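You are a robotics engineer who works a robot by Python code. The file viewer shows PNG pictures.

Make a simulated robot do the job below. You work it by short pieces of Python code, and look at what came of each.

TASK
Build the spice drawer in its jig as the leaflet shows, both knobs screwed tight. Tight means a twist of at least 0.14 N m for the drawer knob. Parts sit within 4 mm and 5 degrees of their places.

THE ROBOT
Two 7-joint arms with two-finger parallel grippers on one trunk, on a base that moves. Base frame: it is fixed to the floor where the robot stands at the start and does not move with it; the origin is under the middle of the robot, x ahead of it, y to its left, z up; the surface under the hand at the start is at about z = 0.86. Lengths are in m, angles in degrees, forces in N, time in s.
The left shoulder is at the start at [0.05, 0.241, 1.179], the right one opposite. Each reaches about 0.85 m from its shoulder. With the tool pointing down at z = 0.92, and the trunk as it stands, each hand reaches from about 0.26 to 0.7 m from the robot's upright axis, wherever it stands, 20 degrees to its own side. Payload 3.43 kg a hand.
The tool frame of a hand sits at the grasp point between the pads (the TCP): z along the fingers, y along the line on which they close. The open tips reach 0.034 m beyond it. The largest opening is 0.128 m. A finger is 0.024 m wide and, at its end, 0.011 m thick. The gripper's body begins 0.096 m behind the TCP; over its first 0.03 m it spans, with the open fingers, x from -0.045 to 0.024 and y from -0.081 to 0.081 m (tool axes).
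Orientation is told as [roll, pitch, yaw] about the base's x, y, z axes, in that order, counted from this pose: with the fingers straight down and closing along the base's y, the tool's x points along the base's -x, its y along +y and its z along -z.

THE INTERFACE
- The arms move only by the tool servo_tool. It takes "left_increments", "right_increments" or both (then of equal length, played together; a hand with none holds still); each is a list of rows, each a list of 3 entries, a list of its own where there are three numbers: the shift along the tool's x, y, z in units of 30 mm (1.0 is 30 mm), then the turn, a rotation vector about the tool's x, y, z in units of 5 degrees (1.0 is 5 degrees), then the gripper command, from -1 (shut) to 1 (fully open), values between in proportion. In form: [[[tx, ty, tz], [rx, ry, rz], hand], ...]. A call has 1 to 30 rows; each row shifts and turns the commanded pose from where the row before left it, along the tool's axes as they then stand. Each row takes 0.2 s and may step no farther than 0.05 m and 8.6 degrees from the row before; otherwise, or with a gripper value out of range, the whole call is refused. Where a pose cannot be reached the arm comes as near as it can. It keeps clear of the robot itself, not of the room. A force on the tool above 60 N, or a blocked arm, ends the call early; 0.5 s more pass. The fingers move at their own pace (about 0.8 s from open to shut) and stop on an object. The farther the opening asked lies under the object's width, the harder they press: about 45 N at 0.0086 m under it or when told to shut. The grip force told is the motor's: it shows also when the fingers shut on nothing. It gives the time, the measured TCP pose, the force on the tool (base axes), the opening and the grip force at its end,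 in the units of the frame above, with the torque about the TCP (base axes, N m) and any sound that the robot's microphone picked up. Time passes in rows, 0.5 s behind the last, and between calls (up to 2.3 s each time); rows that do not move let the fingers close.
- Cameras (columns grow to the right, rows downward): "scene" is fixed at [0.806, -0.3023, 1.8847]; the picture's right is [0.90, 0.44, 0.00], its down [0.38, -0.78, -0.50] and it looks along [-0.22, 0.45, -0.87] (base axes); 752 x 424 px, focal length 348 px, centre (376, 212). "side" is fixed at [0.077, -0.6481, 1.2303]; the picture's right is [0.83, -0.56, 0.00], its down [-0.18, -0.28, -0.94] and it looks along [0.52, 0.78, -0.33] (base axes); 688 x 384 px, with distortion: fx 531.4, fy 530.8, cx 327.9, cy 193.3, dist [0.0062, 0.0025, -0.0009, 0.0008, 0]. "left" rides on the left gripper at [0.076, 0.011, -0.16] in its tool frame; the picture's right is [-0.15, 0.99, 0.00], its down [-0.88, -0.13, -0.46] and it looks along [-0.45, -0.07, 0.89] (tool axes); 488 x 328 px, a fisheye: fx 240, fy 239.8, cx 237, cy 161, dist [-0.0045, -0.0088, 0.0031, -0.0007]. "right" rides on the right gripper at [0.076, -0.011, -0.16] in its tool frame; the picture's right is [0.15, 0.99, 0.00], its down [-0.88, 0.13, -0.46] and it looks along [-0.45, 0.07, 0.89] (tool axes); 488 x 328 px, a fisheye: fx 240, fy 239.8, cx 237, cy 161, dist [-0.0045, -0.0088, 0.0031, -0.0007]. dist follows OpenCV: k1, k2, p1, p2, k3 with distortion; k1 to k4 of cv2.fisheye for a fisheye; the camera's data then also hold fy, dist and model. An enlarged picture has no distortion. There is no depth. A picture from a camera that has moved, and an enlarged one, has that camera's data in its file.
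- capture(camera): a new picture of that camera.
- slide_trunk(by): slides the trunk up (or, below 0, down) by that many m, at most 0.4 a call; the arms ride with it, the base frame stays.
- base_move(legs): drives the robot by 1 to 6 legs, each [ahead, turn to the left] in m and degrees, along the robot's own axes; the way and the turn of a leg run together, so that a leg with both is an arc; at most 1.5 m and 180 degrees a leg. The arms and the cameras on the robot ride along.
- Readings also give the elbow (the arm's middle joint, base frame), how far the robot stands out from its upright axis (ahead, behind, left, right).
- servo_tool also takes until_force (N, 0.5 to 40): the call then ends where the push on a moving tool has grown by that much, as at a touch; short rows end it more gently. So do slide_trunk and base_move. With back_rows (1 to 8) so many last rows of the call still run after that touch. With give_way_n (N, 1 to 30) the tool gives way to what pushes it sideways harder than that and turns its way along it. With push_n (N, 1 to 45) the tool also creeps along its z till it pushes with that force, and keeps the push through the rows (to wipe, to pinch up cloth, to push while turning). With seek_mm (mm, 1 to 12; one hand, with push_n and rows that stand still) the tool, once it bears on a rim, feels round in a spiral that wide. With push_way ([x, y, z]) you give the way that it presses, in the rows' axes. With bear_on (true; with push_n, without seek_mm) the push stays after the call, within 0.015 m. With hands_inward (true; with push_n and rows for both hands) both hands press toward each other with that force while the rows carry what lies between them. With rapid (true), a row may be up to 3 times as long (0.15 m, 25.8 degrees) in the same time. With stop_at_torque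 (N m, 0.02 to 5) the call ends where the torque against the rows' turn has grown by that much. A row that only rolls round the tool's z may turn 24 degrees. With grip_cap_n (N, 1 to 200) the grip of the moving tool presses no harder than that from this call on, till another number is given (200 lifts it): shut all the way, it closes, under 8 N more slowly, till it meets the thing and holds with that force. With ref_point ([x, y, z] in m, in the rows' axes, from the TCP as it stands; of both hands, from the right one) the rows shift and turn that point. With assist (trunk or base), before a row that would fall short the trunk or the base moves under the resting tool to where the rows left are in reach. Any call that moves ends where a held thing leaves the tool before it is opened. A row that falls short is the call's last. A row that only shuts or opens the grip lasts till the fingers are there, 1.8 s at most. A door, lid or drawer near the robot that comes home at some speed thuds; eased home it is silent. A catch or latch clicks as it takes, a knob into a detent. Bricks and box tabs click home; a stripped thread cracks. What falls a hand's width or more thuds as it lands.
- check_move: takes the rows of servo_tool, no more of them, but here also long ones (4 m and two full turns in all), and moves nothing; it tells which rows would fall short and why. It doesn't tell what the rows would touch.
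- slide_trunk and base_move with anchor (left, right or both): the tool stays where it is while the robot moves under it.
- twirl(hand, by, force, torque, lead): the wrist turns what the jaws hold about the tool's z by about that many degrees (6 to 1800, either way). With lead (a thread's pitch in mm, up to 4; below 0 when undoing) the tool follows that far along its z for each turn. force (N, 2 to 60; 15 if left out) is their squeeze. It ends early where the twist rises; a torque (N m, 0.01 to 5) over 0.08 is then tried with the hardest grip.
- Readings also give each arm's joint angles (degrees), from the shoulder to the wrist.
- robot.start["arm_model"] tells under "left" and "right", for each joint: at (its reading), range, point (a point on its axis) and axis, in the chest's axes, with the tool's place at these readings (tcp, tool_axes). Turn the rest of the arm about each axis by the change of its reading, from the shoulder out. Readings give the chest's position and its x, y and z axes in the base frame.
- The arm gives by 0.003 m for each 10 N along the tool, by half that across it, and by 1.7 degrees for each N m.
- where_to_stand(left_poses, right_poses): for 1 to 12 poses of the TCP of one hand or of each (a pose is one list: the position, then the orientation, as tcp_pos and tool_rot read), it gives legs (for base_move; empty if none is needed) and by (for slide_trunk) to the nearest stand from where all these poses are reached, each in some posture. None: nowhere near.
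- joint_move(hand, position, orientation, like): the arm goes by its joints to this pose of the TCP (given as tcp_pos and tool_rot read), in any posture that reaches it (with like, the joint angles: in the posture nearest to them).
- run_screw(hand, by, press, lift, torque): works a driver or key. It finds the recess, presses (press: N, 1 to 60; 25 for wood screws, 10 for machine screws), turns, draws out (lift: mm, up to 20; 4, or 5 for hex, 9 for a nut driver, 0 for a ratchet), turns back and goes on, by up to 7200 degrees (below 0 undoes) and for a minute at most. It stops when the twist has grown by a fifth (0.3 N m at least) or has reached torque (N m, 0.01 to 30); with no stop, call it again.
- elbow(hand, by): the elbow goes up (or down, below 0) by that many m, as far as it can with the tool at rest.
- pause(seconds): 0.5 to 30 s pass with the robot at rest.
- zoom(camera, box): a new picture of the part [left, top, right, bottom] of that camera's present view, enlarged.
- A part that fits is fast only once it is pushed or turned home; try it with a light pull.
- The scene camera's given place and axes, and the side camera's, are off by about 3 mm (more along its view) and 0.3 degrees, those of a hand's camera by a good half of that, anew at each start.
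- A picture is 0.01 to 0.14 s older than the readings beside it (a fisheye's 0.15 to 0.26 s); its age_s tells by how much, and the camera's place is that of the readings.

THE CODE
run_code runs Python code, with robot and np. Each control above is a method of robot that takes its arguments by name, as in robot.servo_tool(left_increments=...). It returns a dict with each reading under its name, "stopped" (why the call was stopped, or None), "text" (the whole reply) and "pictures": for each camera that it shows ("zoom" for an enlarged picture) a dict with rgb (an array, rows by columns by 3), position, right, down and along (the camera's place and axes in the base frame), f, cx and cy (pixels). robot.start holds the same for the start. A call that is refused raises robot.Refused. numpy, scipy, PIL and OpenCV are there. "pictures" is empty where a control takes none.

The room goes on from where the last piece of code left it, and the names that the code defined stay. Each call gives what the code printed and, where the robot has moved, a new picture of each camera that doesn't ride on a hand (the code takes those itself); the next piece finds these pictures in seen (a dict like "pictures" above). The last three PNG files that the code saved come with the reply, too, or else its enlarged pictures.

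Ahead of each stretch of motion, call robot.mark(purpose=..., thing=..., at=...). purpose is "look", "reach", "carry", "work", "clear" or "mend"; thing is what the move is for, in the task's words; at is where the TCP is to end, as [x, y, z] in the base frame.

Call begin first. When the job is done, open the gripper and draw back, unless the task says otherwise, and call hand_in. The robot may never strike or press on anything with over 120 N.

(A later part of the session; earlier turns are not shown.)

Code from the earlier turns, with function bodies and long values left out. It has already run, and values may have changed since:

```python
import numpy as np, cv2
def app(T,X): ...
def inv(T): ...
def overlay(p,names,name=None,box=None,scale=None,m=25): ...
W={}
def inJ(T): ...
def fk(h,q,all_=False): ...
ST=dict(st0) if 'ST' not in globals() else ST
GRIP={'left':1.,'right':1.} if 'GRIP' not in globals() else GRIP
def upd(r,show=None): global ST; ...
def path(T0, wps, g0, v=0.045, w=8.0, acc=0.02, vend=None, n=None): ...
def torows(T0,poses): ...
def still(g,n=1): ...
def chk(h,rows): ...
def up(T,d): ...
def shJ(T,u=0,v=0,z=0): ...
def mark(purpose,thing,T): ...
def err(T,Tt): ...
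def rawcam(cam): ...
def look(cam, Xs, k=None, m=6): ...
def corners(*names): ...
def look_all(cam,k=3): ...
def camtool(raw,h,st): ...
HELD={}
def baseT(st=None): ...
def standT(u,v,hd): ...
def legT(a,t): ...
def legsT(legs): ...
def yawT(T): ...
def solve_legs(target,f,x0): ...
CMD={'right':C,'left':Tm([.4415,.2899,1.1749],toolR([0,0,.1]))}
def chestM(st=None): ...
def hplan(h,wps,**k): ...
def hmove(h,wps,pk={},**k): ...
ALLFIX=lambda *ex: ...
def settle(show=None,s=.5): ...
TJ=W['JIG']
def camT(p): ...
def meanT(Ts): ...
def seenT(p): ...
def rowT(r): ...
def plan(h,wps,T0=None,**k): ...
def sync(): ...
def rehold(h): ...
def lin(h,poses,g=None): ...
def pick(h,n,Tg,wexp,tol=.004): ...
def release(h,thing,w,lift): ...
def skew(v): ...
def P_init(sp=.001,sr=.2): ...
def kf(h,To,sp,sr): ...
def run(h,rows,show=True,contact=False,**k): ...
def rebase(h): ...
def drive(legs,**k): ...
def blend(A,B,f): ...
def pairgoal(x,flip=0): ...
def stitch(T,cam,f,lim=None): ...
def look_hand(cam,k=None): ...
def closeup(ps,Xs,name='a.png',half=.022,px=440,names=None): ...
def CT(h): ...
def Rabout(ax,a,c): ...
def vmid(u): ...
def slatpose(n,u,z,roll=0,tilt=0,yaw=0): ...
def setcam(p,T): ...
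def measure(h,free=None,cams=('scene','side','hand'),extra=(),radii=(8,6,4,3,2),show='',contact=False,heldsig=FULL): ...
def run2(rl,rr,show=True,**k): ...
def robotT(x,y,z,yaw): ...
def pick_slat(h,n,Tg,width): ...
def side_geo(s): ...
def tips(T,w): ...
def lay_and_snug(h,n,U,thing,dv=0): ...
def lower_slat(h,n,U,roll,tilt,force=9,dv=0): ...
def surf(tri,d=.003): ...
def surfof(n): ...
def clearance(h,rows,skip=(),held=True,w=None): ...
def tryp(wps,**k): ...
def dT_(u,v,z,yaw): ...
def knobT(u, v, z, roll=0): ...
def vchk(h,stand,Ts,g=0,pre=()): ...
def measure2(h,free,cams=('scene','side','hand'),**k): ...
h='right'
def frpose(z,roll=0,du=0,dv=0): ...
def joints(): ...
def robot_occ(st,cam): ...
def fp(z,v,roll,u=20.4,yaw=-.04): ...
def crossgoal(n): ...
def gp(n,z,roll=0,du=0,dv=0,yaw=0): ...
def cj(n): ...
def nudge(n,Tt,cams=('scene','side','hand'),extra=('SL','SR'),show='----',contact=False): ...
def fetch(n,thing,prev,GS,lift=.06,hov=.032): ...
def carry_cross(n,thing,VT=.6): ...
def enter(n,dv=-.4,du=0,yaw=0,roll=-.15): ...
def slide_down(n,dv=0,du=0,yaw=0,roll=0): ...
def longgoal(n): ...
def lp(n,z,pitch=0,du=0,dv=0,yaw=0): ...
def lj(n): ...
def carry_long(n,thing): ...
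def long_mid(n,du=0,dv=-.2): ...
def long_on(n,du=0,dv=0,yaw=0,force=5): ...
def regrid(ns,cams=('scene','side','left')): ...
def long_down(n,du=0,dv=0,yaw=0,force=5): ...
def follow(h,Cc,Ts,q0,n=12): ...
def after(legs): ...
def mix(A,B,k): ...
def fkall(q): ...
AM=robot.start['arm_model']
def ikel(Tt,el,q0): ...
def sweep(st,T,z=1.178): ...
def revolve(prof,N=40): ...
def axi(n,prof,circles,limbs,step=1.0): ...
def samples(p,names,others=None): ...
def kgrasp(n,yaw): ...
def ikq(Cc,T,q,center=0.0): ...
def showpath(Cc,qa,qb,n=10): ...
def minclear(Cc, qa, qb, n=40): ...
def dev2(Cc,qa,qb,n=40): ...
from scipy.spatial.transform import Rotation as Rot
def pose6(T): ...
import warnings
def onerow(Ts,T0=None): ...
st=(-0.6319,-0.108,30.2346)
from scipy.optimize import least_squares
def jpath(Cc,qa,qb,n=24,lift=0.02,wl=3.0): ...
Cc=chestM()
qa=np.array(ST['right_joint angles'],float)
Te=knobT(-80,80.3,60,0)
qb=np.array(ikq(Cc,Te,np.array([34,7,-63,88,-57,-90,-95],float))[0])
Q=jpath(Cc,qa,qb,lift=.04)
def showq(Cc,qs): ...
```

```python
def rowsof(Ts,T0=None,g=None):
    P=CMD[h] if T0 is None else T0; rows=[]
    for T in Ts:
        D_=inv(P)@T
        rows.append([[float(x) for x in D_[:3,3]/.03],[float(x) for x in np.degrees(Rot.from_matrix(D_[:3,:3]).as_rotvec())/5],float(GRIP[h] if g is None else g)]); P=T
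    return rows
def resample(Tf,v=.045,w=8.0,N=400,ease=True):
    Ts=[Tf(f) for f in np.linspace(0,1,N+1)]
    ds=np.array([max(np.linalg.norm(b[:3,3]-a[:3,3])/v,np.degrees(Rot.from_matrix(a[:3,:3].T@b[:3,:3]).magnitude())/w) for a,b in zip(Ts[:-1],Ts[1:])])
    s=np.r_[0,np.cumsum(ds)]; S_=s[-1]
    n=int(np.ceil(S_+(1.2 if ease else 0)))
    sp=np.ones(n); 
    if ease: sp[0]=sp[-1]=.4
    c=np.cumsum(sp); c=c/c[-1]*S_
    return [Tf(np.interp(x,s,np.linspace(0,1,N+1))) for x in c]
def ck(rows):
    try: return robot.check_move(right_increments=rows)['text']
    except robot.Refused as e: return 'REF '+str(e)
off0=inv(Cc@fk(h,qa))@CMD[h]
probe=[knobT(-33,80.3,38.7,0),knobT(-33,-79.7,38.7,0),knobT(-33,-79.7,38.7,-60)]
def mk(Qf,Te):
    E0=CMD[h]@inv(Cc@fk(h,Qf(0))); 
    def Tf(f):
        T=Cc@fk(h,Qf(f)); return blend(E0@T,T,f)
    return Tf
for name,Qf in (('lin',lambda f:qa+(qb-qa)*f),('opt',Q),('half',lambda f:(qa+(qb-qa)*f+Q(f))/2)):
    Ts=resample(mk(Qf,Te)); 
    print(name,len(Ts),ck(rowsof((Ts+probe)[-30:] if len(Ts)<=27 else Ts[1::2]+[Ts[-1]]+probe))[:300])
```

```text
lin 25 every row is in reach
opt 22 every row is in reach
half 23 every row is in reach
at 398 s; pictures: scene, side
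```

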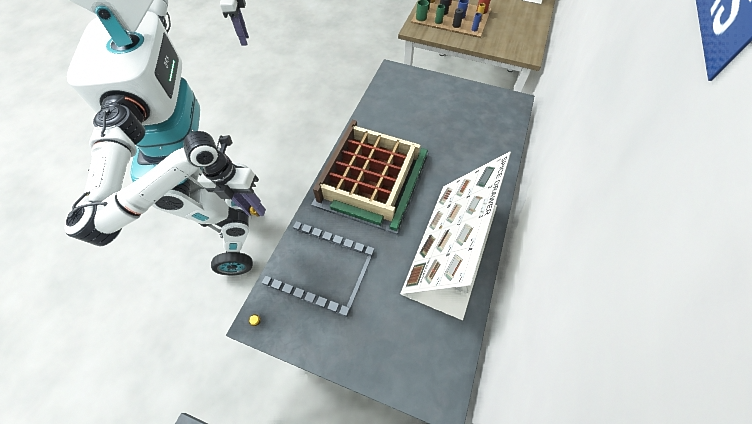

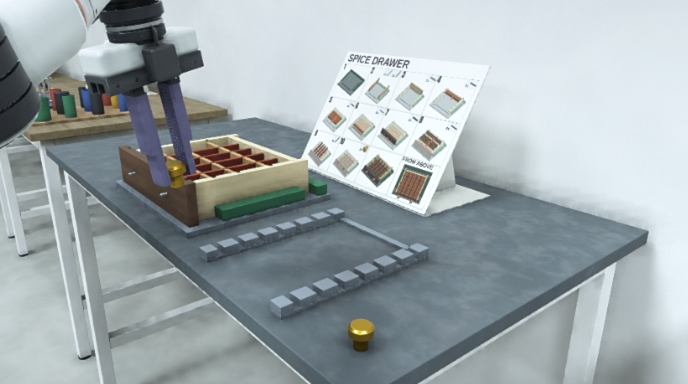

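```python
def jpath(Cc,qa,qb,lift=0.02,wl=3.0,reg=0.0012,ulim=lambda f:-25-25*np.sin(np.pi*f)):
    A=(Cc@fk(h,qa))[:3,3]; B=(Cc@fk(h,qb))[:3,3]
    def qof(x,f):
        x=x.reshape(2,7); return qa+(qb-qa)*f+x[0]*np.sin(np.pi*f)+x[1]*np.sin(2*np.pi*f)
    lo,hi=np.array(AM[h]['range']).T if h in AM else np.array(AM['range']).T
    iJ=inv(TJ)
    def rs(x):
        out=[x*reg, x.reshape(2,7)[:,4:].ravel()*0.002]
        for f in np.linspace(.05,.95,13):
            q=qof(x,f); T=Cc@fk(h,q); p=T[:3,3]
            t=np.clip((p-A)@(B-A)/((B-A)@(B-A)),0,1)
            out.append((p-(A+(B-A)*t)-np.array([0,0,lift*np.sin(np.pi*f)]))*wl*.25)
            out.append((p-(A+(B-A)*f))*wl*.08)
            k=app(iJ@T,np.array([0,0,.048]))*1000
            out.append([max(0,k[0]-ulim(f))*.004])
            out.append(np.maximum(0,q-(hi-10))*.01); out.append(np.maximum(0,(lo+10)-q)*.01)
        return np.concatenate(out)
    s=least_squares(rs,np.zeros(14),x_scale=10)
    return lambda f: qof(s.x,f)
RO=-65
Te=knobT(-75,80.3,38.7,RO)
qb=np.array(ikq(Cc,Te,np.array([32,7,-63,86,-58,-90,-158],float))[0])
Q=jpath(Cc,qa,qb,lift=.04)
showq(Cc,[Q(f) for f in np.linspace(0,1,11)])
Ts=resample(mk(Q,Te)); Ts[-1]=Te; rows=rowsof(Ts)
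print(len(rows),ck(rows))
pr=[knobT(-45,80.3,38.7,RO),knobT(-45,80.3,38.7,RO+110),knobT(-45,80.3,38.7,RO+220),knobT(-33,80.3,38.7,RO+320)]
print(ck(rowsof(Ts+pr)))
clearance(h,rows,skip=('K1',))
```

```text
[ 91  92 -70 113 -88 101 -51] tcp [ -77 -332  181] z [ 0.17  0.04 -0.99] wr [-117 -341  413] el [-303 -555  313] [  59 -552    7]
[ 84  98 -66 117 -83  87 -61] tcp [ -81 -306  178] z [ 0.23  0.23 -0.95] wr [-134 -359  402] el [-331 -570  316] [  27 -551   11]
[ 77 101 -63 120 -78  70 -72] tcp [ -78 -264  177] z [ 0.28  0.41 -0.87] wr [-144 -362  381] el [-347 -577  324] [  11 -549   19]
[ 68 100 -64 122 -75  50 -83] tcp [ -72 -201  167] z [ 0.3   0.61 -0.73] wr [-143 -345  340] el [-339 -573  328] [  19 -549   22]
[ 59  94 -68 123 -74  25 -93] tcp [ -69 -126  148] z [ 0.31  0.79 -0.52] wr [-141 -313  272] el [-310 -559  314] [  51 -552    8]
[  51   83  -73  121  -73   -1 -104] tcp [-73 -56 124] z [ 0.35  0.9  -0.26] wr [-154 -269  186] el [-272 -531  275] [  98 -547  -31]
[  43   69  -77  117  -73  -27 -115] tcp [-81  -5 100] z [ 0.46  0.89 -0.01] wr [-189 -214  102] el [-246 -488  213] [ 142 -523  -92]
[  37   53  -79  111  -72  -50 -125] tcp [-87  29  80] z [0.63 0.76 0.16] wr [-236 -149   41] el [-241 -431  146] [ 175 -476 -160]
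[  33   37  -78  103  -69  -68 -136] tcp [-84  53  68] z [0.81 0.54 0.23] wr [-275  -74   13] el [-255 -364   91] [ 197 -411 -215]
[  32   21  -72   93  -65  -81 -146] tcp [-75  69  59] z [0.95 0.27 0.18] wr [-298    5   16] el [-281 -292   57] [ 211 -336 -249]
[  31    6  -64   83  -60  -91 -157] tcp [-75  80  39] z [ 1.  0. -0.] wr [-311   80   39] el [-314 -220   45] [ 218 -257 -261]
22 every row is in reach
every row is in reach
  clear: finger-TABLE 23@22, part-TL 27@21
at 398 s; pictures: scene, side
```

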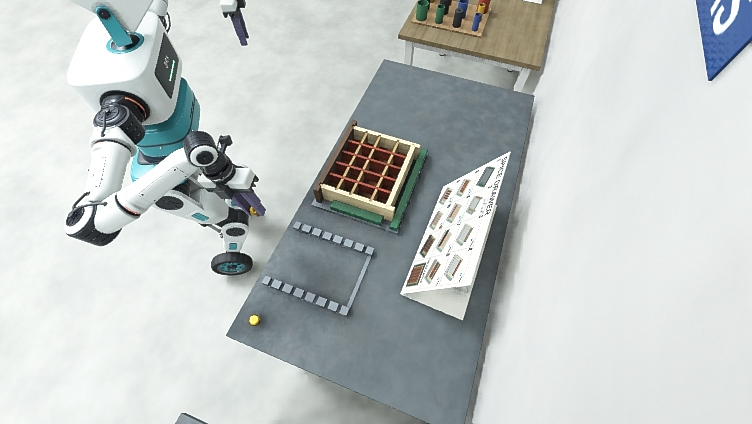

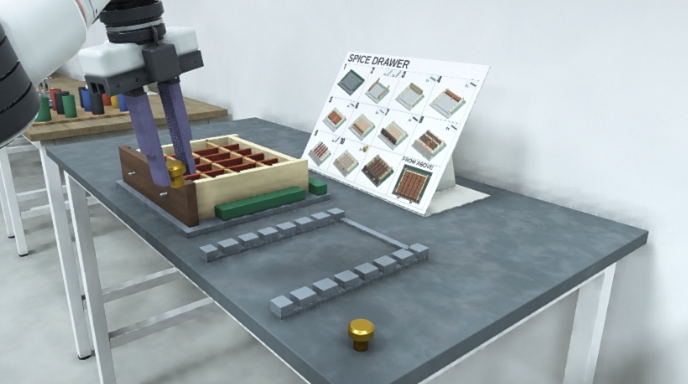

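```python
Tf=mk(Q,Te)
def pert(Tf,a,b):
    def g(f):
        T=Tf(f).copy(); s=np.sin(np.pi*f)
        T[:3,:3]=TJ[:3,:3]@Rot.from_rotvec(np.radians([0,b*s,a*s])).as_matrix()@TJ[:3,:3].T@T[:3,:3]
        return T
    return g
for a in (-24,-16,-8,0,8,16,24):
    line=[]
    for b in (-16,-8,0,8,16):
        T_=resample(pert(Tf,a,b),N=100); T_[-1]=Te
        t=ck(rowsof((T_+pr)[:30])); line.append('ok' if t.startswith('every') else t[28:52])
    print(a,line)
```

```text
-24 [' row 9, 10, 11, 12, 13, ', ' row 13, 14, 15, 16, 17,', ' row 13, 14, 15, 16, 17,', ' row 12, 13, 14, 15, 16,', ' row 11, 12, 13, 14, 15,']
-16 [' row 10, 11, 12, 13, 14,', ' row 12, 13, 14, 15, 16,', ' row 14, 15, 16, 17, 18,', ' row 13, 14, 15, 16, 17,', ' row 13, 14, 15, 16, 17,']
-8 [' row 13, 14, 15, 16, 17,', 'ok', 'ok', ' row 15, 16, 17, 18, 19,', ' row 14, 15, 16, 17, 18,']
0 [' row 14, 15, 16, 17, 18,', ' row 18 (row 18: the arm', 'ok', 'ok', 'ok']
8 [' row 16, 17, 18, 19, 20,', ' row 17, 18, 19, 20, 21,', ' row 18, 19, 20, 21, 22,', 'ok', 'ok']
16 [' row 18, 19, 20, 21, 22,', ' row 18, 19, 20, 21, 22,', ' row 20, 21, 22, 23, 24,', ' row 22 (row 22: the arm', 'ok']
24 [' row 19, 20, 21, 22, 23,', ' row 20, 21, 22, 23, 24,', ' row 21, 22, 23, 24, 25,', ' row 22, 23, 24, 25, 26,', 'ok']
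at 398 s; pictures: scene, side
```

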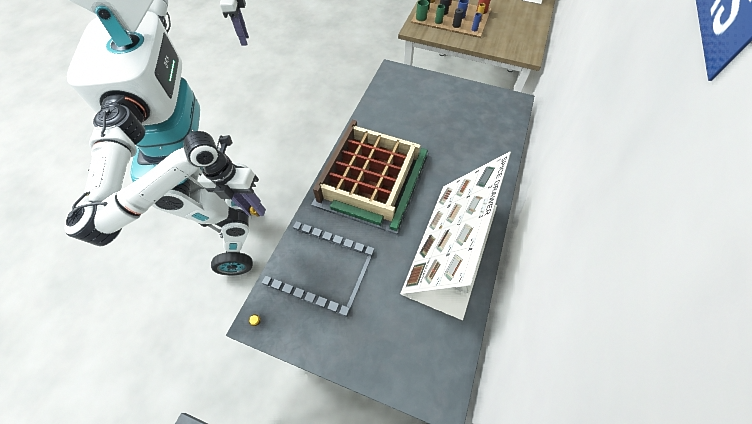

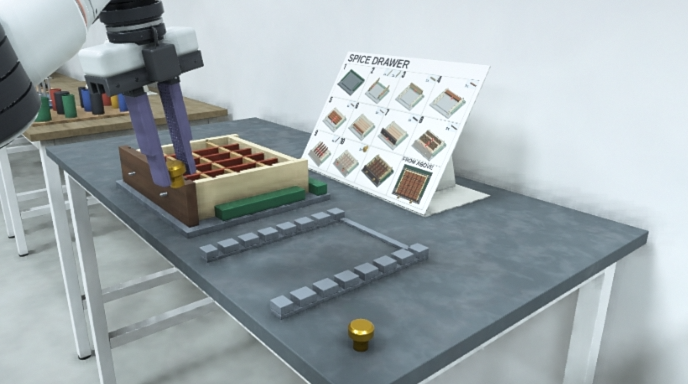

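```python
for a,b in ((0,-8),(8,0),(-8,8),(16,8),(-8,-16),(0,24),(8,24),(-4,8),(4,8),(4,12),(2,10),(-4,12),(4,4)):
    T_=resample(pert(Tf,a,b),N=100); T_[-1]=Te
    print((a,b),len(T_),ck(rowsof((T_+pr)[:30]))[:260])
```

```text
(0, -8) 23 right hand would fall short: row 18 (row 18: the arm would meet the robot's body; short by 0.003 m and 2.0 degrees; another posture of the arm reaches the last pose; with assist the robot looks for a place from which the rows are in reach)
(8, 0) 24 right hand would fall short: row 18, 19, 20, 21, 22, 23, 24, 25, 26, 27, 28 (row 18: the arm would meet the robot's body; short by 0.009 m and 7.0 degrees; another posture of the arm reaches the last pose; with assist the robot looks for a place from which the
(-8, 8) 21 right hand would fall short: row 15, 16, 17, 18, 19, 20, 21, 22, 23, 24 (row 15: the arm would meet the robot's body; short by 0.005 m and 2.0 degrees; another posture of the arm reaches the last pose; with assist the robot looks for a place from which the row
(16, 8) 25 right hand would fall short: row 22 (row 22: the arm would meet the robot's body; short by 0.007 m and 7.0 degrees; another posture of the arm reaches the last pose; with assist the robot looks for a place from which the rows are in reach)
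(-8, -16) 23 right hand would fall short: row 13, 14, 15, 16, 17, 18, 19, 20, 21, 22, 23, 24, 25, 26, 27 (row 13: joint 1, 2 at its end (1 is at the shoulder); short by 0.009 m and 2.0 degrees; another posture of the arm reaches the last pose; with assist the robot looks f
(0, 24) 22 every row is in reach
(8, 24) 23 every row is in reach
(-4, 8) 21 right hand would fall short: row 16, 17, 18, 19, 20, 21, 22, 23, 24 (row 16: the arm would meet the robot's body; short by 0.012 m and 8.0 degrees; another posture of the arm reaches the last pose; with assist the robot looks for a place from which the rows ar
(4, 8) 23 every row is in reach
(4, 12) 23 every row is in reach
(2, 10) 22 every row is in reach
(-4, 12) 21 right hand would fall short: row 16, 17, 18, 19, 20, 21, 22, 23, 24 (row 16: the arm would meet the robot's body; short by 0.014 m and 9.0 degrees; another posture of the arm reaches the last pose; with assist the robot looks for a place from which the rows ar
(4, 4) 23 every row is in reach
at 398 s; pictures: scene, side
```

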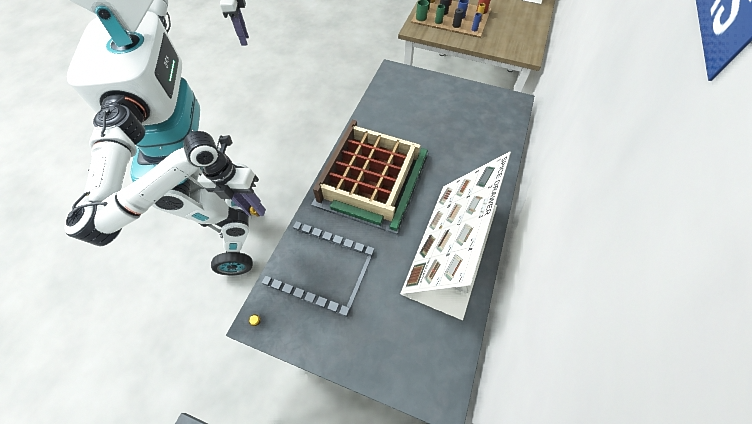

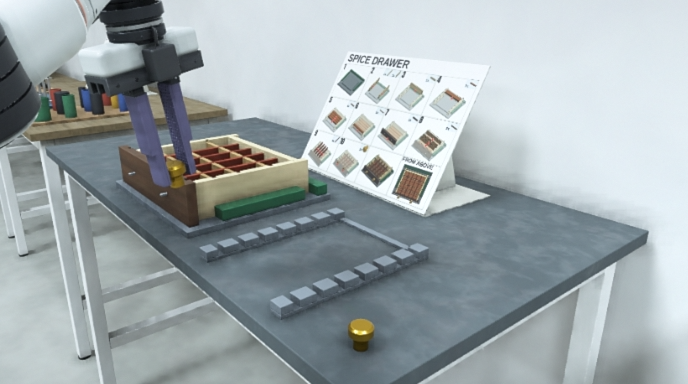

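```python
Tp=pert(Tf,5,16)
Ts=resample(Tp); Ts[-1]=Te; rows=rowsof(Ts)
print(len(rows),ck(rowsof(Ts+pr))); clearance(h,rows,skip=('K1',))
for i,T in enumerate(Ts):
    print(i+1,np.round(inJ(T)[0]),np.round(TJ[:3,:3].T@T[:3,2],2))
```

```text
23 every row is in reach
  clear: finger-TABLE 23@23, part-TL 27@22
1 [ -78. -329.  181.] [ 0.16  0.08 -0.98]
2 [ -80. -316.  180.] [ 0.15  0.18 -0.97]
3 [ -81. -299.  180.] [ 0.13  0.28 -0.95]
4 [ -80. -278.  179.] [ 0.12  0.37 -0.92]
5 [ -77. -251.  177.] [ 0.11  0.47 -0.87]
6 [ -74. -220.  172.] [ 0.09  0.57 -0.81]
7 [ -71. -186.  165.] [ 0.08  0.67 -0.74]
8 [ -69. -150.  156.] [ 0.08  0.76 -0.65]
9 [ -69. -115.  146.] [ 0.1   0.84 -0.54]
10 [-71. -81. 134.] [ 0.14  0.89 -0.43]
11 [-73. -51. 122.] [ 0.2   0.93 -0.31]
12 [-77. -25. 110.] [ 0.28  0.94 -0.21]
13 [-81.  -4.  99.] [ 0.38  0.92 -0.12]
14 [-84.  13.  89.] [ 0.48  0.88 -0.04]
15 [-86.  27.  81.] [0.58 0.81 0.02]
16 [-87.  38.  75.] [0.68 0.73 0.06]
17 [-86.  48.  71.] [0.77 0.64 0.09]
18 [-83.  56.  67.] [0.84 0.53 0.11]
19 [-79.  63.  63.] [0.9  0.41 0.11]
20 [-75.  69.  59.] [0.95 0.29 0.1 ]
21 [-72.  74.  53.] [0.98 0.17 0.07]
22 [-73.  78.  43.] [1.   0.05 0.02]
23 [-75.  80.  39.] [ 1. -0.  0.]
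at 398 s; pictures: scene, side
```

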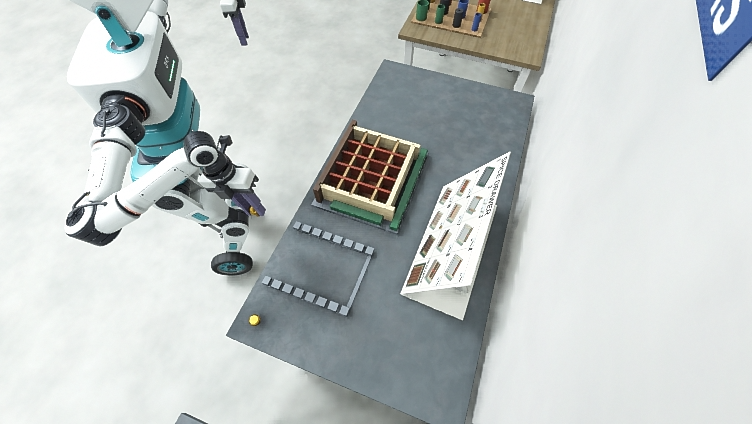

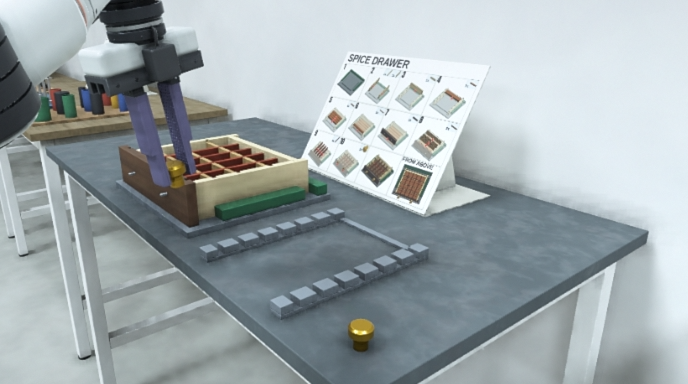

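```python
mark('carry','first knob',Te)
run(h,rows[:15])
q=ST['right_joint angles']
t=ck(rowsof(Ts[15:]+pr)); print(t[:200])
if not ST['stopped'] and q[5]<0 and t.startswith('every'):
    run(h,rowsof(Ts[15:]))
print(ST['right_elbow'],ST['chest position'])
```

```text
t 402.2 right [0.2327, 0.3636, 0.9549] [91.1, 31.9, -30.1] F [-0.1, -0.9, -1.3] M [-0.04, 0.03, 0.01] w 0.0287 45.2 q [3.6, 38.7, -28.7, 115.5, -32.7, -14.8, -170.8]
  > right joints allow a turn about the tool's z of: [230.0, -50.0]
  > stops so far: 1
  reading - aim [1.74 0.8  1.99] [ 0.13  0.15 -0.13]
every row is in reach
t 405.7 right [0.2377, 0.4156, 0.9087] [90.0, 24.8, -84.9] F [0.2, 0.1, 0.0] M [-0.03, 0.01, 0.0] w 0.0287 45.6 q [32.0, 6.4, -65.3, 82.4, -58.6, -91.9, -156.5]
  > right joints allow a turn about the tool's z of: [300.0, -70.0]
  > stops so far: 1
  reading - aim [ 0.01 -1.25 -1.54] [-0.2 -0.   0. ]
[0.03, 0.0955, 0.9223] [-0.301, 0.1787, 1.1784]
at 406 s; pictures: scene, side
```

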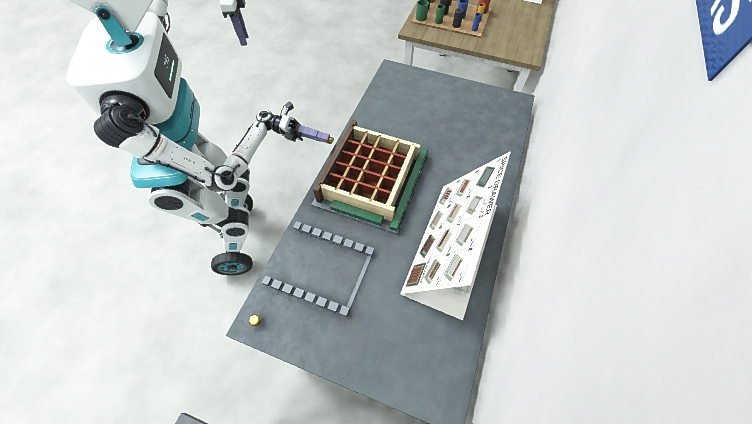

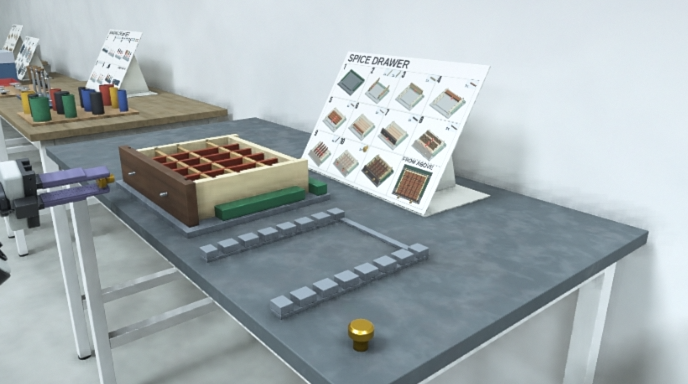

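```python
def kj(n,stud):
    Tk=inv(W[stud])@W[n]
    A=inv(TJ)@W[n]; B=inv(TJ)@W[stud]
    ax=A[:3,2]
    print(n,'base J',np.round(A[:3,3]*1000,2),'axis tilt(v,z deg)',np.round(np.degrees(ax[1:]),2),'| stud',np.round(B[:3,3]*1000,2),'| off v,z',np.round((A[1:3,3]-B[1:3,3])*1000,2),'gap to face',round((B[0,3]-A[0,3])*1000,2))
measure(h,cams=('scene','side','hand'),extra=('FR','TL','TR','SL'),heldsig=[.006,.006,.006,.03,.03,.03],show='---')
kj('K1','TL'); print(np.round(HELD[h][1],4))
ps=[look('side',np.vstack([corners('K1'),corners('TL')]),m=8),look('scene',np.vstack([corners('K1'),corners('TL')]),m=8)]
ph=look_hand('right')
ims=[overlay(p,['K1','TL','FR'],name=f'{c}.png') for p,c in zip(ps+[ph],'abc')]
```

```text
K1 d [-1.12 -0.44  0.58] [ 0.03 -0.28 -0.41] sd [0.06 0.15 0.1 ] [1.71 0.32 0.28] scene:92/0.42 side:130/0.42 right:153/0.85
right d [-0.03  0.41 -0.13] [-0.06 -0.02 -0.01] sd [0.3  0.27 0.23] [0.06 0.06 0.04] K1:153/0.85 FR:118/0.48 JIG:143/0.56
right seen - aim [-0.41 -0.74 -1.3 ] [ 0.03 -0.    0.42]
K1 base J [-32.18  80.58  37.11] axis tilt(v,z deg) [-0.35 -0.29] | stud [11.47 80.32 38.75] | off v,z [ 0.25 -1.64] gap to face 43.66
[[-0.0896  0.996  -0.006   0.0007]
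 [ 0.996   0.0895 -0.0027 -0.0008]
 [-0.0022 -0.0062 -1.      0.0432]
 [ 0.      0.      0.      1.    ]]
at 406 s; pictures: scene, side, a.png, b.png, c.png
```

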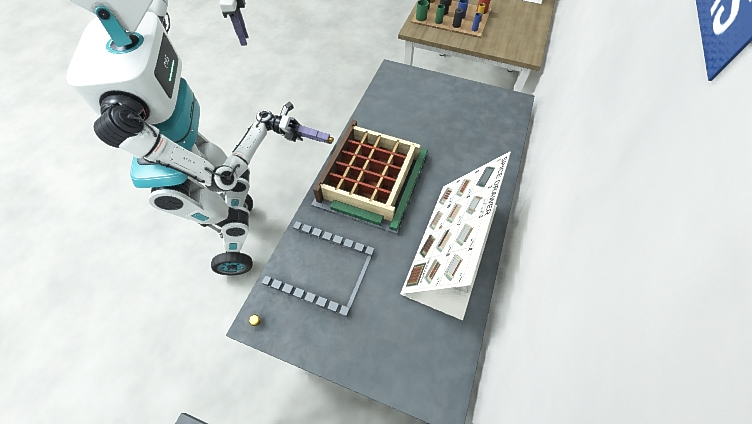

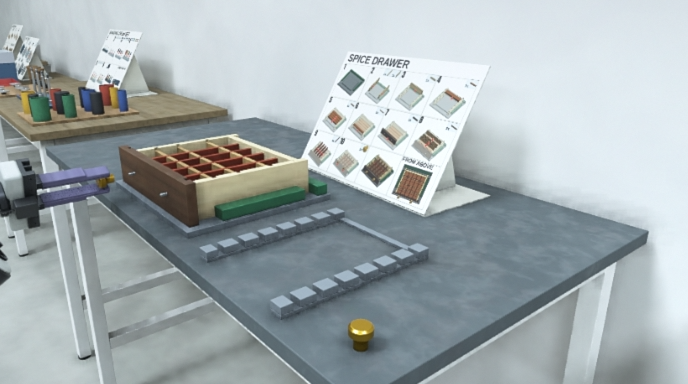

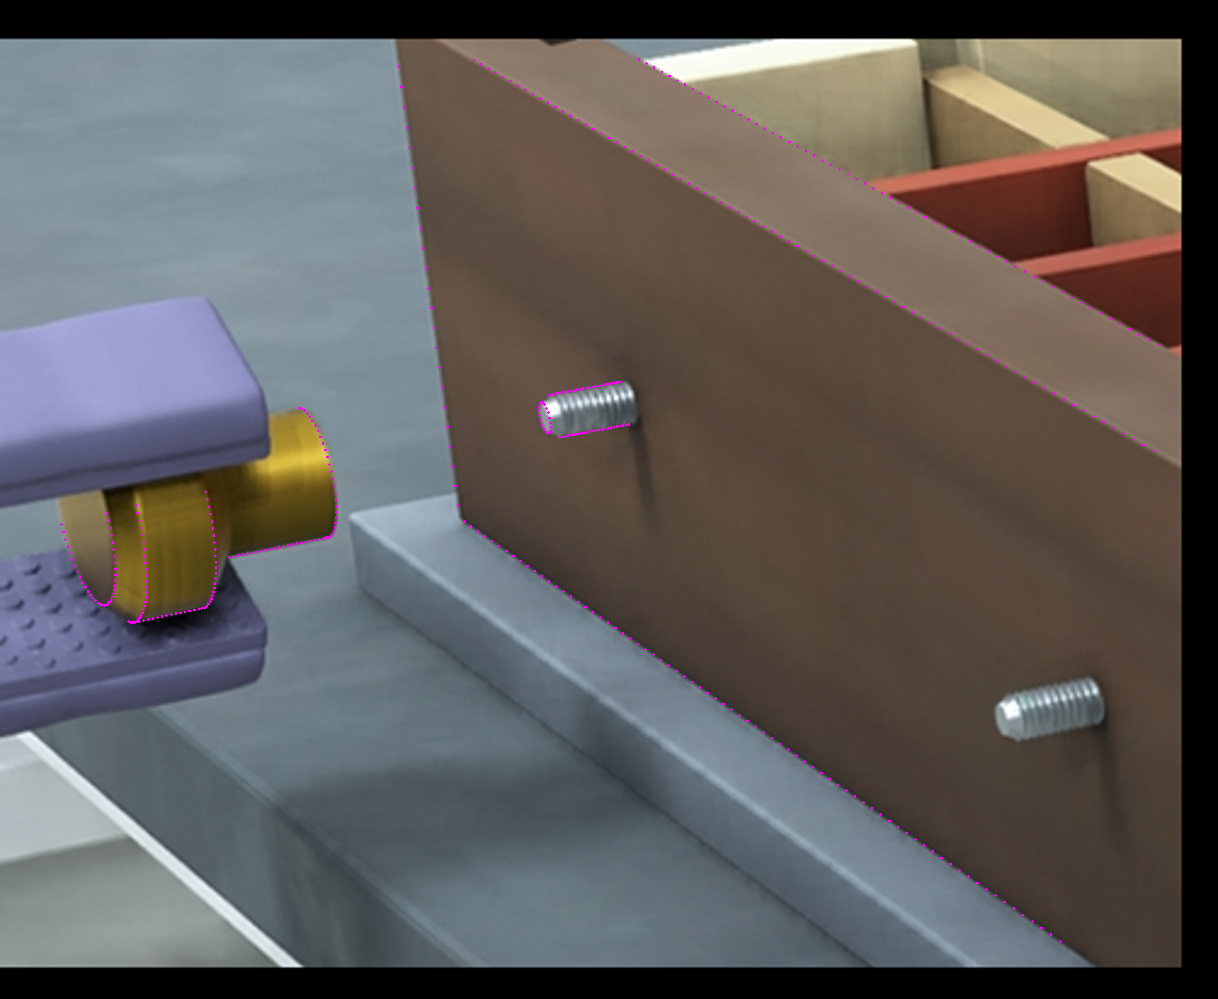

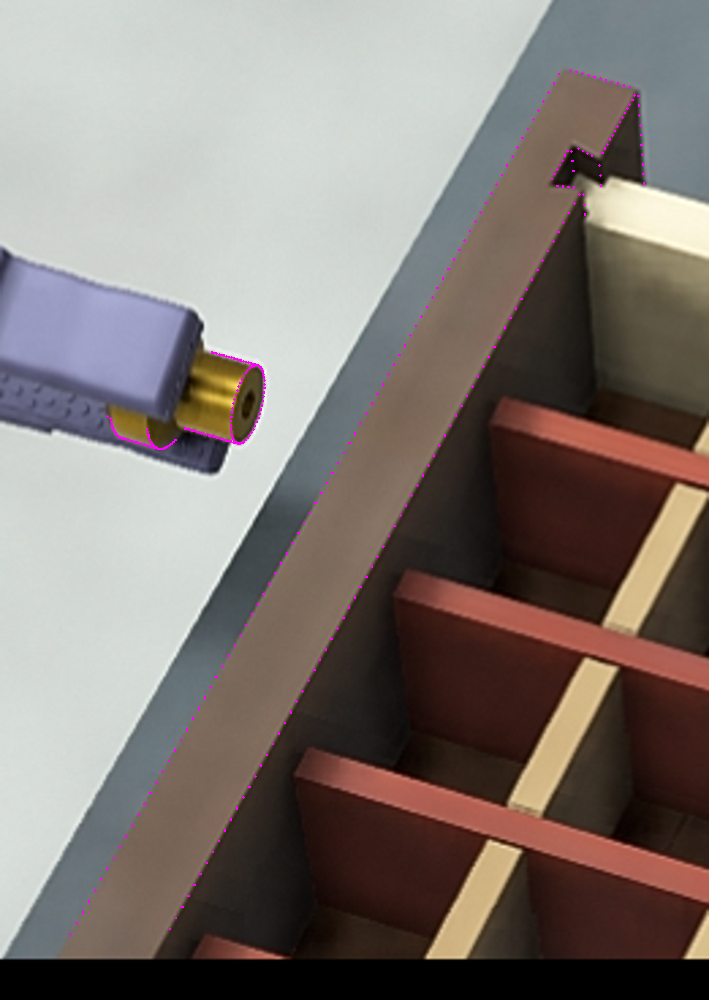

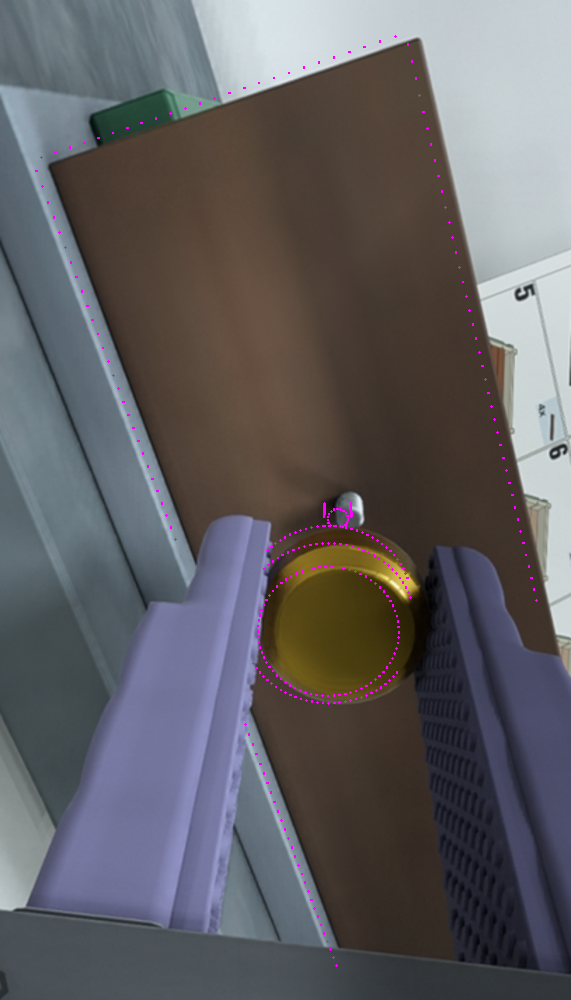

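```python
def toknob(n,stud,u,dv=0,dz=0):
    A=(inv(TJ)@W[n])[:3,3]*1000; B=(inv(TJ)@W[stud])[:3,3]*1000
    return shJ(CMD[h],u-A[0],B[1]+dv-A[1],B[2]+dz-A[2])
print(inJ(CMD[h])[0], (inv(TJ)@CMD[h]@HELD[h][1])[:3,3]*1000)
Tg=toknob('K1','TL',-4.0)
mark('carry','first knob',Tg)
rows=plan(h,[(Tg,0,GRIP[h])],v=.012,acc=.006); print(len(rows))
run(h,rows)
measure(h,cams=('scene','side','hand'),extra=('FR','TL','TR','SL'),heldsig=[.003,.003,.003,.02,.02,.02],show='abc')
kj('K1','TL'); print(np.round(HELD[h][1],4))
```

```text
[-75.34  79.48  37.55] [-32.1842  80.5754  37.1077]
4
t 407.2 right [0.2657, 0.4169, 0.9105] [90.1, 24.8, -85.0] F [-0.8, -0.1, -2.2] M [-0.02, 0.05, 0.0] w 0.0287 45.5 q [33.9, 7.4, -63.7, 79.9, -56.8, -88.7, -155.5]
  > right joints allow a turn about the tool's z of: [330.0, -70.0]
  > stops so far: 1
  reading - aim [ 0.17 -1.37 -0.23] [-0.12 -0.09 -0.24]
K1 d [ 0.04 -0.24  0.71] [-0.02  0.2  -0.48] sd [0.07 0.15 0.12] [1.14 0.31 0.28] scene:52/0.47 side:116/0.45 right:138/0.91
right d [ 0.02  0.27 -0.12] [-0.04 -0.01 -0.01] sd [0.31 0.26 0.2 ] [0.06 0.07 0.04] K1:138/0.91 FR:101/0.53 JIG:119/0.65
right seen - aim [-1.13 -0.61 -0.68] [ 0.06 -0.05  0.35]
K1 base J [-4.96 79.8  38.77] axis tilt(v,z deg) [-0.18 -0.12] | stud [11.47 80.32 38.75] | off v,z [-0.53  0.03] gap to face 16.44
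[[-0.0909  0.9959 -0.0015  0.0007]
 [ 0.9959  0.0909 -0.0012 -0.0005]
 [-0.0011 -0.0016 -1.      0.0425]
 [ 0.      0.      0.      1.    ]]
at 408 s; pictures: scene, side, a.png, b.png, c.png
```

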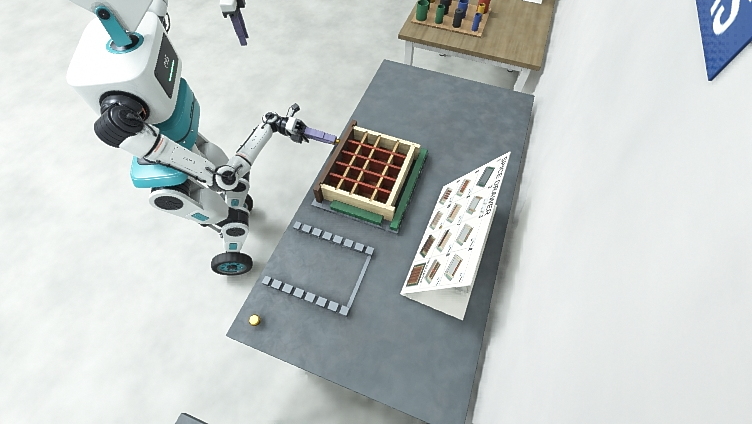

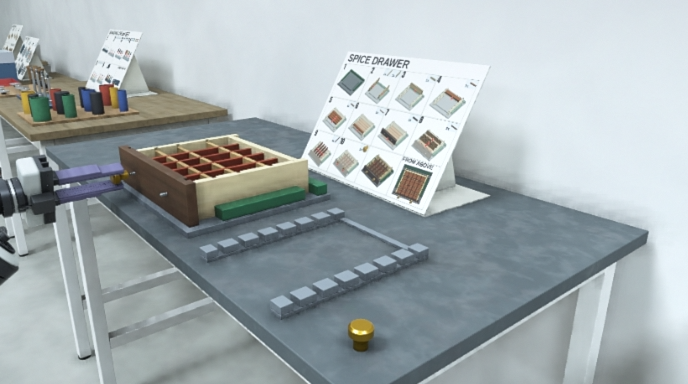

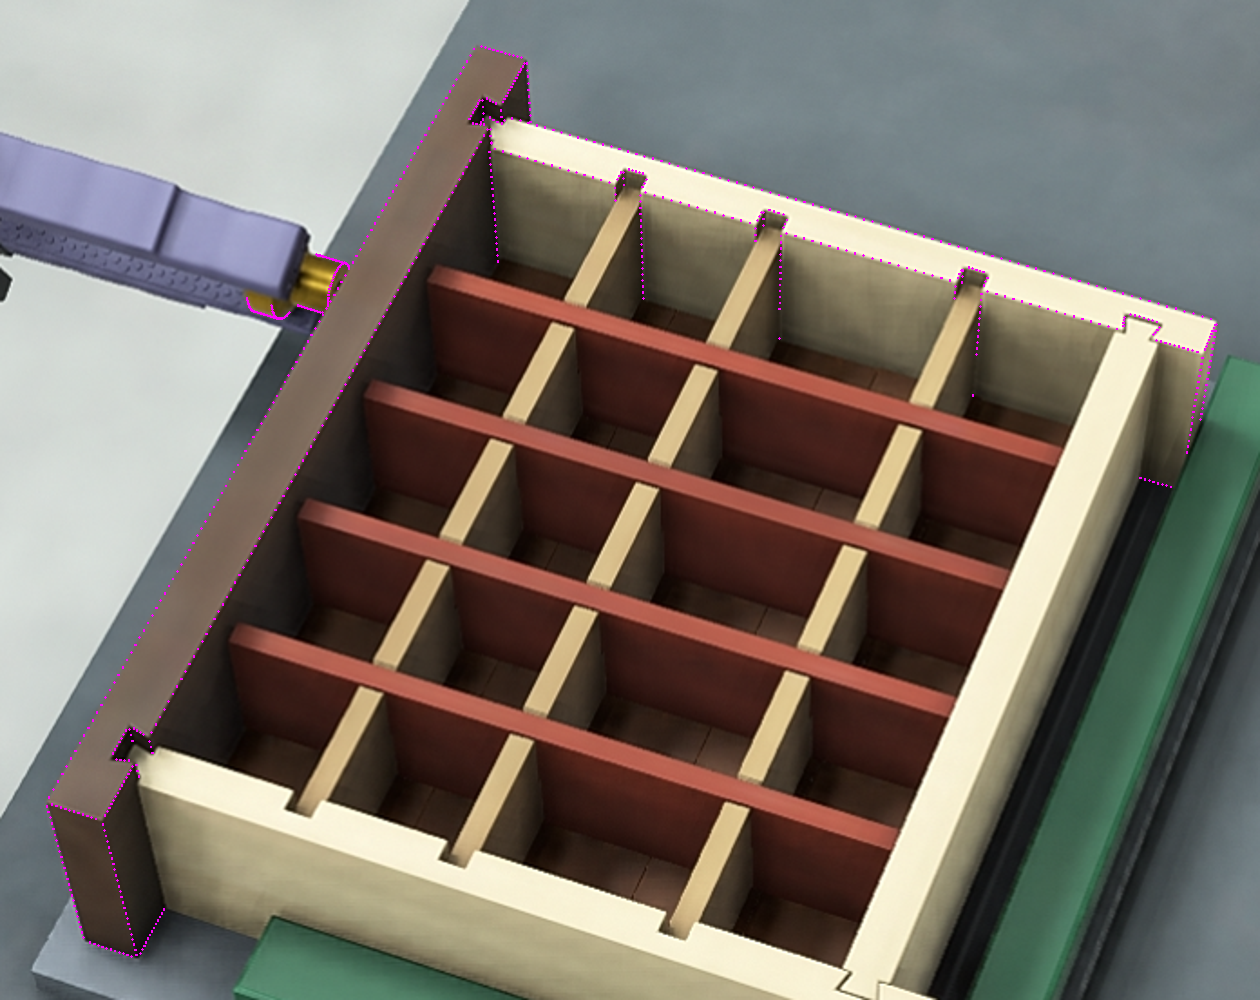

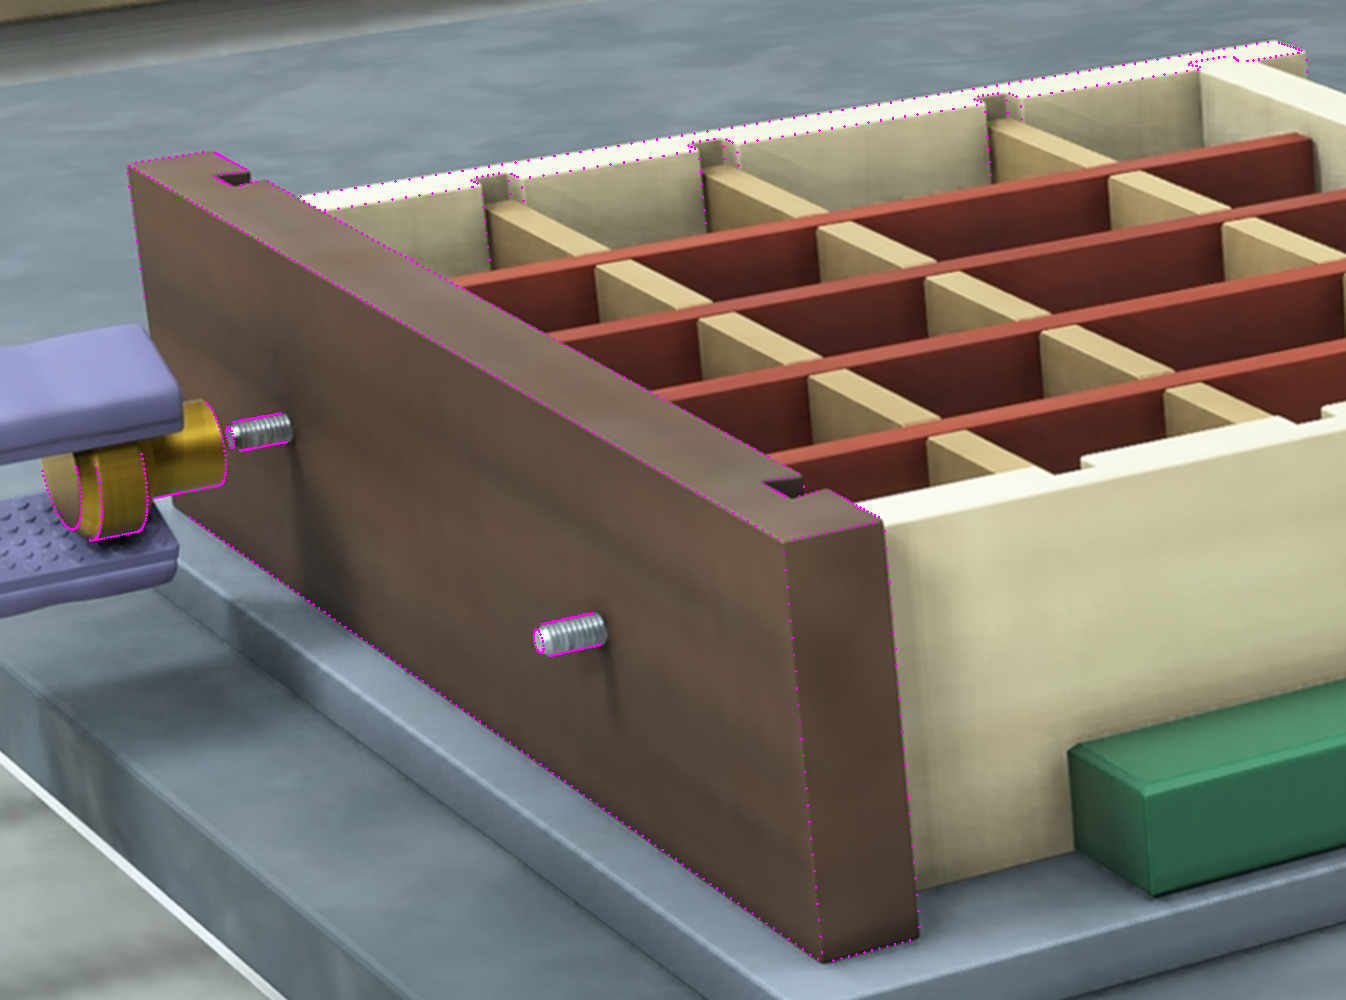

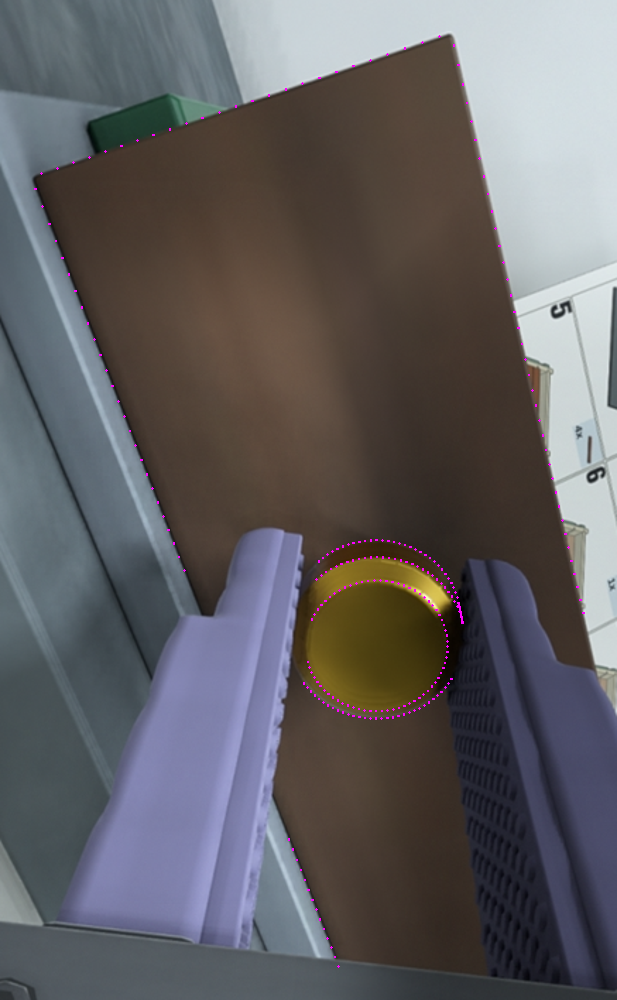

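```python
T0=CMD[h].copy()
Ts=[shJ(T0,1.5,.5,0),shJ(T0,3,.55,0)]+[shJ(T0,3+.8*i,.55,0) for i in range(1,10)]
mark('work','first knob',Ts[-1])
run(h,rowsof(Ts),contact=True,until_force=3)
print(ST['text'][:300])
measure(h,cams=('scene','side','hand'),extra=('FR','TL','TR'),heldsig=[.003,.003,.003,.02,.02,.02],show='---',contact=True)
kj('K1','TL'); print(ST['right_force'],ST.get('right_mean force'))
p=look('side',np.vstack([corners('K1'),corners('TL')]),m=4); overlay(p,['K1','TL'],name='a.png');
```

```text
t 410.3 right [0.2753, 0.421, 0.9118] [90.0, 24.8, -84.8] F [-0.3, -0.8, 0.0] M [-0.02, 0.04, -0.01] w 0.0287 45.2 q [34.7, 7.4, -63.1, 78.5, -56.2, -87.4, -155.1]
  > right joints allow a turn about the tool's z of: [330.0, -70.0]
  > stops so far: 1
  reading - aim [0.2  1.69 1.3 ] [-0.1   0.02 -0.03]
time: 410.3
left_tcp_pos: [-0.2054, 0.6152, 1.0785]
left_tool_rot: [-0.1, -0.1, 30.3]
left_force: [-0.4, -0.2, 0.1]
left_ft_torque: [-0.03, -0.02, -0.03]
left_grip_width: 0.0344
left_gripper_force: 0.1
left_joint angles: [-38.6, 110.3, 60.9, 125.0, 114.8, -96.8, 47.3]
left_elbow: [-0.4967, 0.6839, 1
K1 d [-0.2   0.6   0.72] [ 0.07 -0.77  0.19] sd [0.07 0.18 0.15] [1.14 0.35 0.3 ] scene:18/0.69 side:130/0.51 right:150/0.91
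right d [ 0.24  0.32 -0.13] [-0.05  0.04  0.02] sd [0.32 0.29 0.2 ] [0.07 0.08 0.04] K1:150/0.91 FR:94/0.83 JIG:113/0.70
right seen - aim [-0.89 -0.07 -0.14] [ 0.15 -0.01  0.48]
K1 base J [ 5.09 80.96 39.49] axis tilt(v,z deg) [-0.38 -0.89] | stud [11.47 80.32 38.75] | off v,z [0.63 0.75] gap to face 6.38
[0.5, 0.0, -1.5] [-0.09, -0.09, -1.18]
at 411 s; pictures: scene, side, a.png
```

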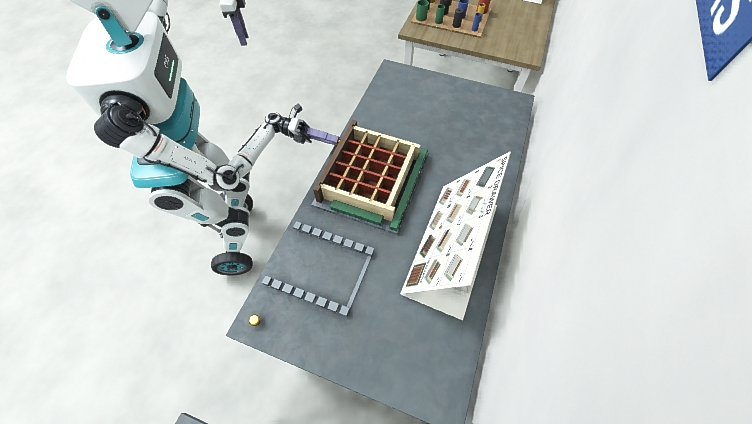

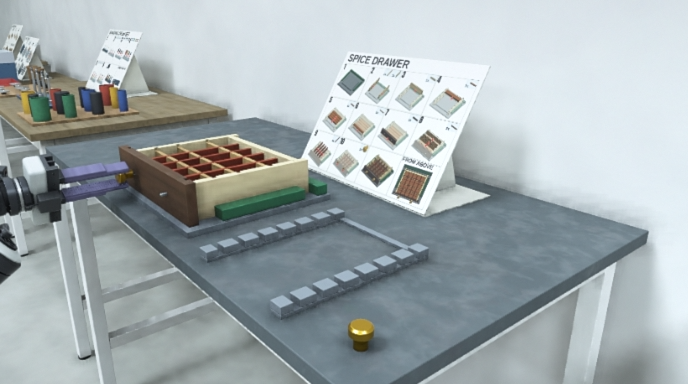

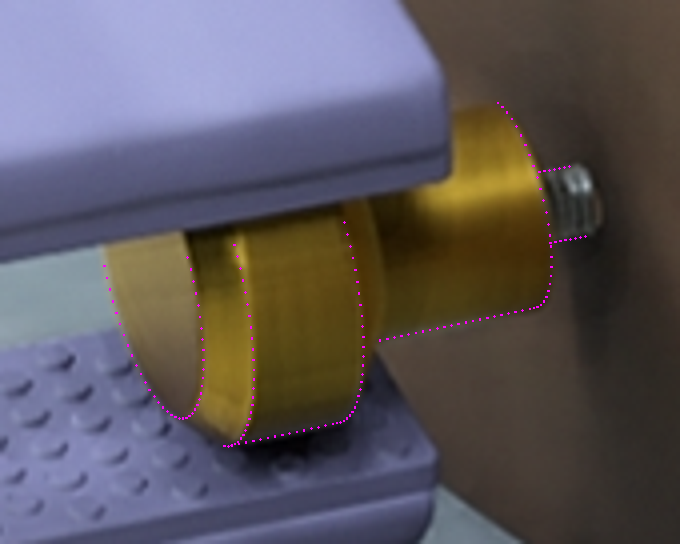

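```python
T0=CMD[h].copy()
Ts=[shJ(T0,.6*i,-min(.4,.2*i),-min(.5,.25*i)) for i in range(1,14)]
run(h,rowsof(Ts),contact=True,until_force=3)
print(ST['stopped'])
measure(h,cams=('scene','side','hand'),extra=('FR','TL','TR'),heldsig=[.003,.003,.003,.02,.02,.02],show='---',contact=True)
kj('K1','TL'); print(ST['right_force'],ST.get('right_mean force'))
p=look('side',np.vstack([corners('K1'),corners('TL')]),m=4); overlay(p,['K1','TL'],name='a.png');
```

```text
t 413.2 right [0.2776, 0.4186, 0.9111] [90.1, 24.8, -84.9] F [-0.2, -0.3, 1.1] M [0.0, 0.01, -0.05] w 0.0287 45.5 q [34.9, 7.5, -63.0, 78.0, -56.2, -87.1, -154.8]
STOPPED stopped in row 9 (right hand): the force on the tool changed by as much as was asked; the commanded pose now lies on the row's line, as far along as the tool got
  > right joints allow a turn about the tool's z of: [330.0, -70.0]
  > stops so far: 1
  > stopped in row 9 (right hand): the force on the tool changed by as much as was asked; the commanded pose now lies on the row's line, as far along as the tool got
  reading - aim [ 0.  -0.5  1.1] [-0.1  -0.07 -0.17]
stopped in row 9 (right hand): the force on the tool changed by as much as was asked; the commanded pose now lies on the row's line, as far along as the tool got
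K1 d [ 0.99 -0.36  0.  ] [-0.01  0.21 -0.68] sd [0.08 0.19 0.17] [1.14 0.37 0.34] scene:15/1.10 side:118/0.53 right:139/0.73
right d [ 0.06  0.11 -0.05] [-0.02  0.01  0.01] sd [0.3  0.25 0.18] [0.06 0.07 0.04] K1:139/0.73 FR:95/0.42 JIG:115/0.61
right seen - aim [ 0.02  0.33 -0.01] [ 0.08 -0.06  0.2 ]
K1 base J [ 8.41 80.64 38.99] axis tilt(v,z deg) [ 0.12 -0.74] | stud [11.47 80.32 38.75] | off v,z [0.31 0.24] gap to face 3.06
[-0.8, 0.6, -1.0] [-0.25, 0.49, -0.41]
at 414 s; pictures: scene, side, a.png
```

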